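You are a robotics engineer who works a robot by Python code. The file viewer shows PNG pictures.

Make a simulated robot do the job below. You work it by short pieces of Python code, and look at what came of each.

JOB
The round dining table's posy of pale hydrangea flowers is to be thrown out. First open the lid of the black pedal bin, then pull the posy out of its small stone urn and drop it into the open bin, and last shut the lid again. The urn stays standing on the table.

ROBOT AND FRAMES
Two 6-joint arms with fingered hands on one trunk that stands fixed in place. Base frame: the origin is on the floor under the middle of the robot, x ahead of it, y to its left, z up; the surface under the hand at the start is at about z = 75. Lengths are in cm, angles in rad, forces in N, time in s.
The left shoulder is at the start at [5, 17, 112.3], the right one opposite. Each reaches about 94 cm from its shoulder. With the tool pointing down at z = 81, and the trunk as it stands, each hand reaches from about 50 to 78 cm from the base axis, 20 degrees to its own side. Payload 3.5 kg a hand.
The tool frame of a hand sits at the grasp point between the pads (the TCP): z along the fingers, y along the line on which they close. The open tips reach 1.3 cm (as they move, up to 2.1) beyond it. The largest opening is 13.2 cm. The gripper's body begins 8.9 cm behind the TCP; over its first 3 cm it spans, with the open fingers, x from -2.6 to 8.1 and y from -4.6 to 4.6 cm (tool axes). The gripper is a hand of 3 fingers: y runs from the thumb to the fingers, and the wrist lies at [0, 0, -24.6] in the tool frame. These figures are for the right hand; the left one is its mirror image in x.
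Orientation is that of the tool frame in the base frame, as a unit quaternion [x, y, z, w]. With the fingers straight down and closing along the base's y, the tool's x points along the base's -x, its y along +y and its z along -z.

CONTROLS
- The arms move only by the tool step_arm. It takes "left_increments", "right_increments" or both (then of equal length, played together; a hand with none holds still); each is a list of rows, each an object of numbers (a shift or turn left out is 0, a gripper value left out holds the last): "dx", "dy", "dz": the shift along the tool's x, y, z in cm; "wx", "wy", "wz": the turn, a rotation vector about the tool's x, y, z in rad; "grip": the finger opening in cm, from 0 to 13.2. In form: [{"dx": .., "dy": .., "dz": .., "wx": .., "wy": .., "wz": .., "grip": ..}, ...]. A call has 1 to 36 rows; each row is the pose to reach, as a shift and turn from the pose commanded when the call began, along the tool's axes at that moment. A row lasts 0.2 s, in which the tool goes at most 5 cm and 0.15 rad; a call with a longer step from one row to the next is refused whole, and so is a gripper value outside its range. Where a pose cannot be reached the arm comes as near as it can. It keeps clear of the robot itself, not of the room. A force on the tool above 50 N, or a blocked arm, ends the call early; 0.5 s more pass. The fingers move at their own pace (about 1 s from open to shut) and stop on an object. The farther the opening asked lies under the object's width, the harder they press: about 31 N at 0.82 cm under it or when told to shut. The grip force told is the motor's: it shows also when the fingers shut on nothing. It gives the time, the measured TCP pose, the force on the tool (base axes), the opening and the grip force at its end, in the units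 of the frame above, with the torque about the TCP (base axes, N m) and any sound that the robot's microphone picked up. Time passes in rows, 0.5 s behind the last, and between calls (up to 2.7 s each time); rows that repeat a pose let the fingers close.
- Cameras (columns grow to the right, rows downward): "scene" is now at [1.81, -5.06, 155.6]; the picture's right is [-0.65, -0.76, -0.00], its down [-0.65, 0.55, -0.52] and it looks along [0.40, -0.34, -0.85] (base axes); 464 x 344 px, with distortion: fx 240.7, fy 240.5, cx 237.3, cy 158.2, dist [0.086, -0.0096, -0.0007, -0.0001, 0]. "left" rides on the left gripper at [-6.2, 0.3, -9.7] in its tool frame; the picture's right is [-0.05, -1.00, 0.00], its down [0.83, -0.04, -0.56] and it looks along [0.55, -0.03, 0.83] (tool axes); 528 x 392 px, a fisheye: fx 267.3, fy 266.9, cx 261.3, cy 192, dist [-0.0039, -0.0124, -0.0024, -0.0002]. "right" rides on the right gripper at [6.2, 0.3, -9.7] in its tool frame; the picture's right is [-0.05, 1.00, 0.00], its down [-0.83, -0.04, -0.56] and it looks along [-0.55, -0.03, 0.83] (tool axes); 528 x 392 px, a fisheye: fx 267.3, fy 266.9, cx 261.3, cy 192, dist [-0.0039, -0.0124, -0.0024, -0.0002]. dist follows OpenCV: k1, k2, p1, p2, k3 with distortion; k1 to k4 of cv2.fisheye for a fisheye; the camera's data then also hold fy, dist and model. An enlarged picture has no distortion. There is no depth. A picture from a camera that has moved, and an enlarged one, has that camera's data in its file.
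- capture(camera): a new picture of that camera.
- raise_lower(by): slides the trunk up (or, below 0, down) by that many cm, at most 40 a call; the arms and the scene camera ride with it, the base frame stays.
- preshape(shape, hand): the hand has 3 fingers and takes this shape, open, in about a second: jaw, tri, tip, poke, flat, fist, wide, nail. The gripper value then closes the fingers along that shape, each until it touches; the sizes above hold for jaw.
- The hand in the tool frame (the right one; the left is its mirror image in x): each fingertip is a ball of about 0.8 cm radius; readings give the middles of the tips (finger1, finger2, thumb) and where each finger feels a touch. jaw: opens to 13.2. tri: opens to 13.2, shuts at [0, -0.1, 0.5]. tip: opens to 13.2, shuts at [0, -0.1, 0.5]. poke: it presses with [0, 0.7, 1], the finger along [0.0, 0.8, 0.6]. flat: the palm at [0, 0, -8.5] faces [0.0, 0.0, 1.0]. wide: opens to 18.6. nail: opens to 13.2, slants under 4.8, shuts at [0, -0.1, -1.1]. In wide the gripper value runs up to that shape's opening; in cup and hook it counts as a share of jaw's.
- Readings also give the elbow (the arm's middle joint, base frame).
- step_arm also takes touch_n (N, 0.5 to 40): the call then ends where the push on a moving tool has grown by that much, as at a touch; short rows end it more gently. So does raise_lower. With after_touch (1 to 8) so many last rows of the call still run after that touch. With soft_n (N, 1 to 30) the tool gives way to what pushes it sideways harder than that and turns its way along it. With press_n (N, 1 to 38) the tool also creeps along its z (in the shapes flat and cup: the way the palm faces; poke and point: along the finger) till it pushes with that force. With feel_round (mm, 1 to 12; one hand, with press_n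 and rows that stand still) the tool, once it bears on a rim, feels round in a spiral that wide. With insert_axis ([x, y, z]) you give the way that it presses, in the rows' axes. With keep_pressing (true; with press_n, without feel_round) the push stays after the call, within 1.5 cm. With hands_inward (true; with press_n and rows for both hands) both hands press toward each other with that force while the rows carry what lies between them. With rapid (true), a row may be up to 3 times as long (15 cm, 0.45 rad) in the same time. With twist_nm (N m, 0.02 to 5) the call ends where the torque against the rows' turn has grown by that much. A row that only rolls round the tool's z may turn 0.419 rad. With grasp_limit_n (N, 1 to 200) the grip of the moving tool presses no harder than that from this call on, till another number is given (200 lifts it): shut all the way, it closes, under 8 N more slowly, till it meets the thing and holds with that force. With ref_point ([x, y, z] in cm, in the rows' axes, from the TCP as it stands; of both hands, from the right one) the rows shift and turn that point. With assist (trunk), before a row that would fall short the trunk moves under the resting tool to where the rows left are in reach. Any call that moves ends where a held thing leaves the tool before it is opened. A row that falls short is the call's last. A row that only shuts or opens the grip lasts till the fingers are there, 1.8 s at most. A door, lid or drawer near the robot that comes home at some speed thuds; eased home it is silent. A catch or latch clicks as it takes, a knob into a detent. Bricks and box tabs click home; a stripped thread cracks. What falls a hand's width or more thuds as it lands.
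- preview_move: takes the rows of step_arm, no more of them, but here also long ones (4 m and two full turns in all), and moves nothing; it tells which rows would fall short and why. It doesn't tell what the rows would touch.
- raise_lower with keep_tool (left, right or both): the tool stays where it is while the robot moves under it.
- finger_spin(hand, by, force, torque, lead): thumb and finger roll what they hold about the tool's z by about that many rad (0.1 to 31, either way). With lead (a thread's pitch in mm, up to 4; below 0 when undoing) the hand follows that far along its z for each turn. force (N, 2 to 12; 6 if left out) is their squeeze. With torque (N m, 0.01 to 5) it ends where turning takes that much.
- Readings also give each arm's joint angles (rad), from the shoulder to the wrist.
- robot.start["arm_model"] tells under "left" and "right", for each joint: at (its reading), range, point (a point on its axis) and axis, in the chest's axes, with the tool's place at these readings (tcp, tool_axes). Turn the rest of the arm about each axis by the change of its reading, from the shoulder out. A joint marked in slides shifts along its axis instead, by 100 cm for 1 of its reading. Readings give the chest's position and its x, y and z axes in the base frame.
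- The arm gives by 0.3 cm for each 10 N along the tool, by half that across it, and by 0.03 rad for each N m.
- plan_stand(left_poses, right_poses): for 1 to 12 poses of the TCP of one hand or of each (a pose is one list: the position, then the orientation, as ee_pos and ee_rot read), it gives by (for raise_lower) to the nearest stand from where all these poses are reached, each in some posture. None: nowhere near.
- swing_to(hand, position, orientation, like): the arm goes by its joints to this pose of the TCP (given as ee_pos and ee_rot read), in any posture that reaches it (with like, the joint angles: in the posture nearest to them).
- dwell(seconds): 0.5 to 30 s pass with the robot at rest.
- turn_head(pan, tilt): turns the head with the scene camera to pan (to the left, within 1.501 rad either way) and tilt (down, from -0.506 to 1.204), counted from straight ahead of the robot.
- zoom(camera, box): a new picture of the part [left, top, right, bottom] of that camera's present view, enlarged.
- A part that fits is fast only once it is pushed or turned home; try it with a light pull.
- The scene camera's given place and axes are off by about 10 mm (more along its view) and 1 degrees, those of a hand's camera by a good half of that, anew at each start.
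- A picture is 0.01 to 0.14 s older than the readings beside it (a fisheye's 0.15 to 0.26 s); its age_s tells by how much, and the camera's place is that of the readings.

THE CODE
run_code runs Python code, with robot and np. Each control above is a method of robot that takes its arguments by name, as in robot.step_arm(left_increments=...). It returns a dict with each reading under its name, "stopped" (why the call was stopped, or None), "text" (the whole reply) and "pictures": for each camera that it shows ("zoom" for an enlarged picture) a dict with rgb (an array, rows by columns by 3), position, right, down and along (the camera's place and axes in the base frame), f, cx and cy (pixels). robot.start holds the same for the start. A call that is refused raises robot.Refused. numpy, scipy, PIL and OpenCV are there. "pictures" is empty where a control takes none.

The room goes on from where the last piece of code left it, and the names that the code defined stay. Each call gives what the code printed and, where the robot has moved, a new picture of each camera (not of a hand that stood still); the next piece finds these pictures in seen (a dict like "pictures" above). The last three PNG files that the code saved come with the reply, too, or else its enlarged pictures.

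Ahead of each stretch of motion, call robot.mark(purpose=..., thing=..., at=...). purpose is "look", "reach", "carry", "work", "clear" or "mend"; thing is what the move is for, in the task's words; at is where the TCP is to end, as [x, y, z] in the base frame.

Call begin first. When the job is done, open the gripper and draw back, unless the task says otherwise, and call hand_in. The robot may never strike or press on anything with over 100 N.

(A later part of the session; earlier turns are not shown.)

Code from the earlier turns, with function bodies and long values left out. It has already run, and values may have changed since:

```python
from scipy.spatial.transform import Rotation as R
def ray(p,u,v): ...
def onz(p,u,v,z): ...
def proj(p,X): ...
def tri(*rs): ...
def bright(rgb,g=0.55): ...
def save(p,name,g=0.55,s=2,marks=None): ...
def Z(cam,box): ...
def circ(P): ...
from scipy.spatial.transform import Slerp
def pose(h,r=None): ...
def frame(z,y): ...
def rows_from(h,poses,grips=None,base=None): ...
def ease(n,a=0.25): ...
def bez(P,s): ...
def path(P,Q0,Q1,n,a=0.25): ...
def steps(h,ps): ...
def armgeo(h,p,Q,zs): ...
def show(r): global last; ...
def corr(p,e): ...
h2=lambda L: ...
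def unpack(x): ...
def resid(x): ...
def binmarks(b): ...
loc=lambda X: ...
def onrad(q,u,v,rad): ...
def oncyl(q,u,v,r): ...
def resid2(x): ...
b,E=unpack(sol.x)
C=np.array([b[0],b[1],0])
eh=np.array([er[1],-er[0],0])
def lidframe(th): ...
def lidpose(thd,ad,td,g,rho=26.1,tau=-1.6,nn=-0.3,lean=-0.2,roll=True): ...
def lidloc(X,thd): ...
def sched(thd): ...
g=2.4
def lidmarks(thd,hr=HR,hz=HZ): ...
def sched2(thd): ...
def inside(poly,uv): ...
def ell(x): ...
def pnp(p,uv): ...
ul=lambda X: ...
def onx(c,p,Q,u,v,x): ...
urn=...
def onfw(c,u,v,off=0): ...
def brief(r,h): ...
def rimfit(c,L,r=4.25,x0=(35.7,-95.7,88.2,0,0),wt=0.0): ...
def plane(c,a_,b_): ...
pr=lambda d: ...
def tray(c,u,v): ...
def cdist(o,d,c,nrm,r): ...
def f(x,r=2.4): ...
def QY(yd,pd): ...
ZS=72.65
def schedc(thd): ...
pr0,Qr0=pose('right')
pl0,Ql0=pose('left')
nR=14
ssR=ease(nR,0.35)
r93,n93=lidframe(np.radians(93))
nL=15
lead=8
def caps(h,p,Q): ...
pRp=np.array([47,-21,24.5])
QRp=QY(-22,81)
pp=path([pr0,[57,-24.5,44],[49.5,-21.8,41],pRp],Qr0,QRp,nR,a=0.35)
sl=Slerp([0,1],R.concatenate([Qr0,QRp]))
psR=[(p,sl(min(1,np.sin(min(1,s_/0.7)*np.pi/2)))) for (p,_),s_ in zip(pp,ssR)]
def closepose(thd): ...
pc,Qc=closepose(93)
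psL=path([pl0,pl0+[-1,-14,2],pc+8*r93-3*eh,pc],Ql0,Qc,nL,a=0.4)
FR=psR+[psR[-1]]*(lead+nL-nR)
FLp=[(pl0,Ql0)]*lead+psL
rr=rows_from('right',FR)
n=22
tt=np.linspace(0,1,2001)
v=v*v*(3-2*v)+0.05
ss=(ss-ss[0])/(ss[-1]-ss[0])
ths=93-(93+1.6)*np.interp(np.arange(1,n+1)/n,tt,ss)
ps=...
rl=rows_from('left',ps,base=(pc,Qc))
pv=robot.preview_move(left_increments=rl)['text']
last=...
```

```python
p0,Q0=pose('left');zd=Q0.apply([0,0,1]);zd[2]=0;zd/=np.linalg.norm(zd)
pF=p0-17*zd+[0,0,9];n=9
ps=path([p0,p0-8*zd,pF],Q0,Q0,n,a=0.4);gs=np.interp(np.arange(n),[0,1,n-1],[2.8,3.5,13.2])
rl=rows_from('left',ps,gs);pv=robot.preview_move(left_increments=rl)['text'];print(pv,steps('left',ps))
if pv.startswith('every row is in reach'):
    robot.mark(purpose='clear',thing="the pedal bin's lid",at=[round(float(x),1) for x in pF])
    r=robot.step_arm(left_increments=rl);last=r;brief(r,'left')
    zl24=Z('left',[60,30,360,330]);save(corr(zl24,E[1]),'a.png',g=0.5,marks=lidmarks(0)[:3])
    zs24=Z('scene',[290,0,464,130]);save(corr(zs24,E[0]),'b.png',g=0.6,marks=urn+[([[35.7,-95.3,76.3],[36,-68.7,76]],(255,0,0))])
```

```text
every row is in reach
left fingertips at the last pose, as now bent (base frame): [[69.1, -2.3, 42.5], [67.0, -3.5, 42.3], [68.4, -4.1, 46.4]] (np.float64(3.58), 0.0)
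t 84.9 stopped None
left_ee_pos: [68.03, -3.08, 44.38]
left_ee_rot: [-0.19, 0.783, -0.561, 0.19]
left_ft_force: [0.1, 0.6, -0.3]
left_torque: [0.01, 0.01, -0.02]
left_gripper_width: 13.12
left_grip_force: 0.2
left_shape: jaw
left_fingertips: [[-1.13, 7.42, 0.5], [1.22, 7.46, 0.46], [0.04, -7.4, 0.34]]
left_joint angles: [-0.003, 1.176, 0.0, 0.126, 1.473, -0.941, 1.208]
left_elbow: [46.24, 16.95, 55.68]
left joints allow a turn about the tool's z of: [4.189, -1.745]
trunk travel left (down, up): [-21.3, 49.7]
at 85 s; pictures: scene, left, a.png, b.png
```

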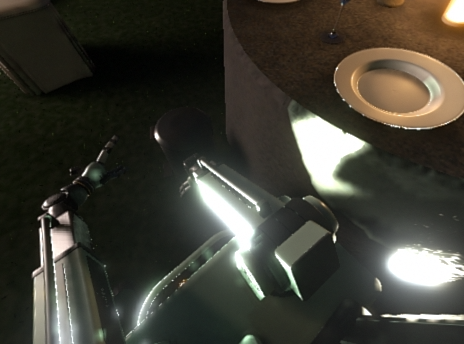

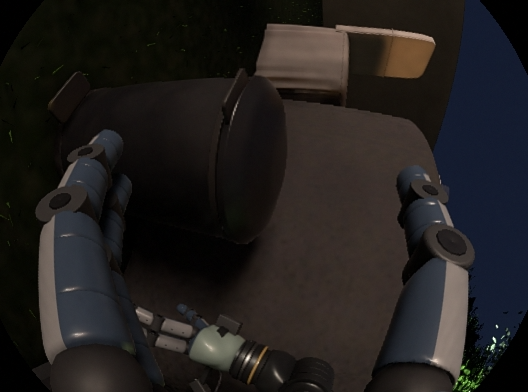

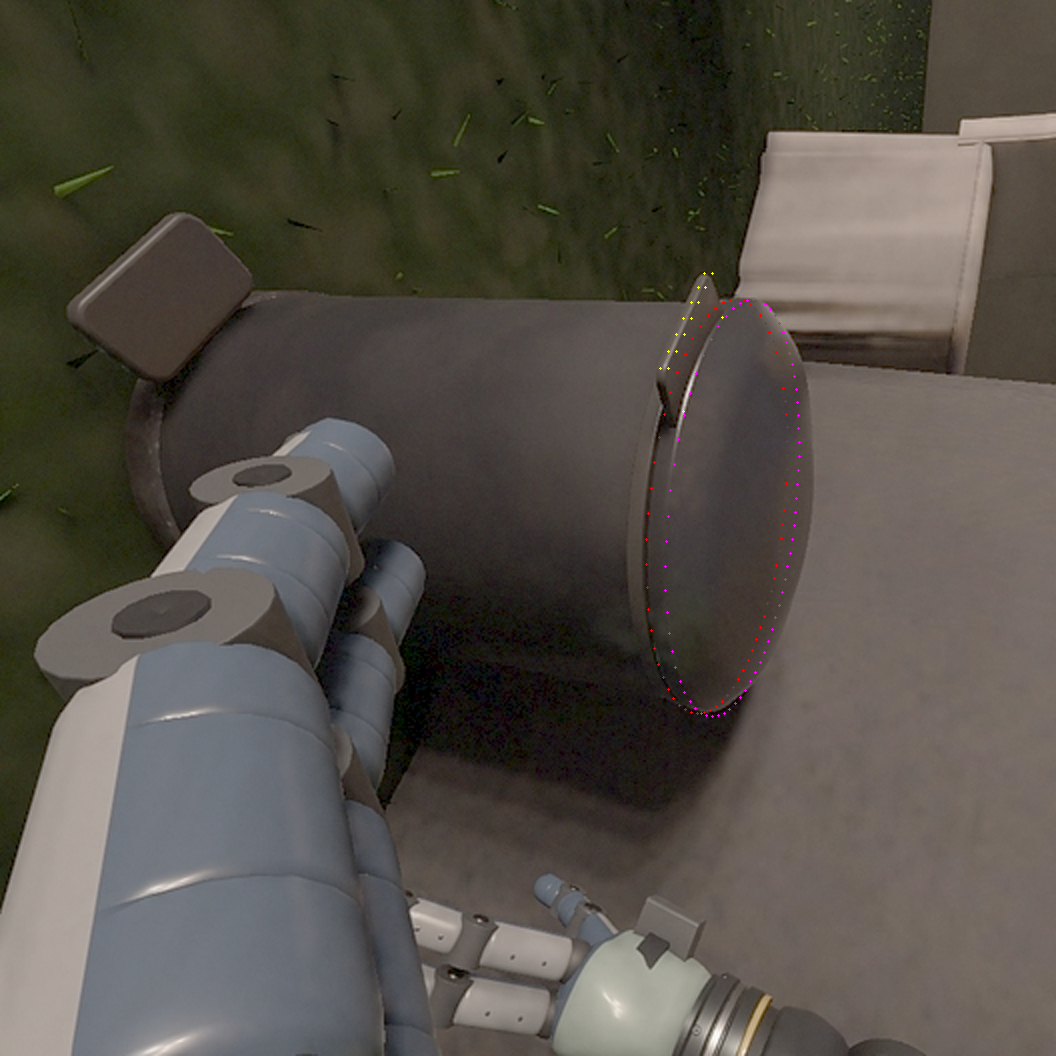

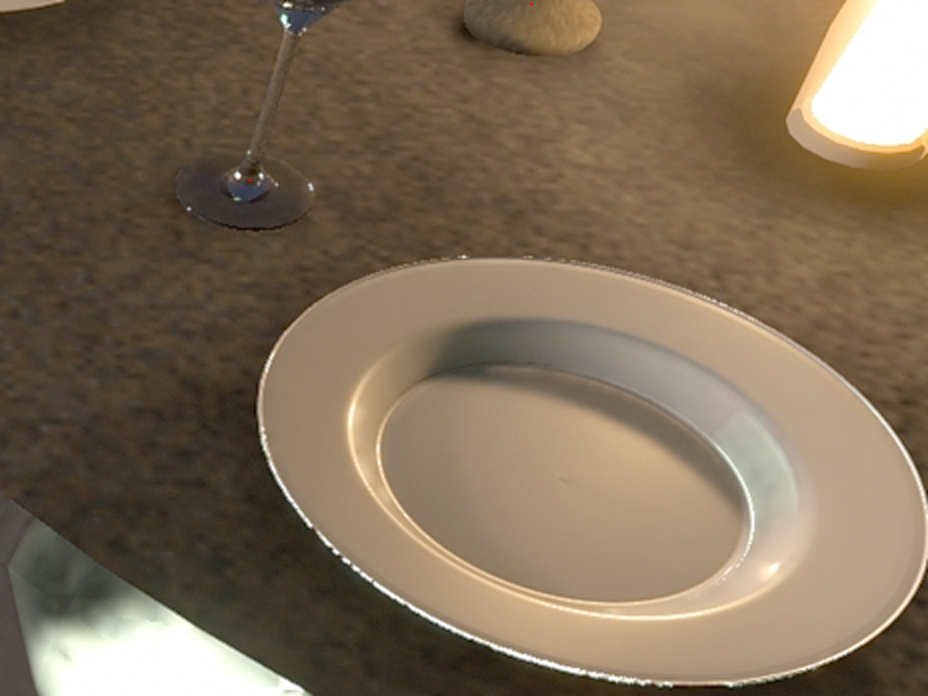

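Request:
hand_in()

```text
Handed in.
```

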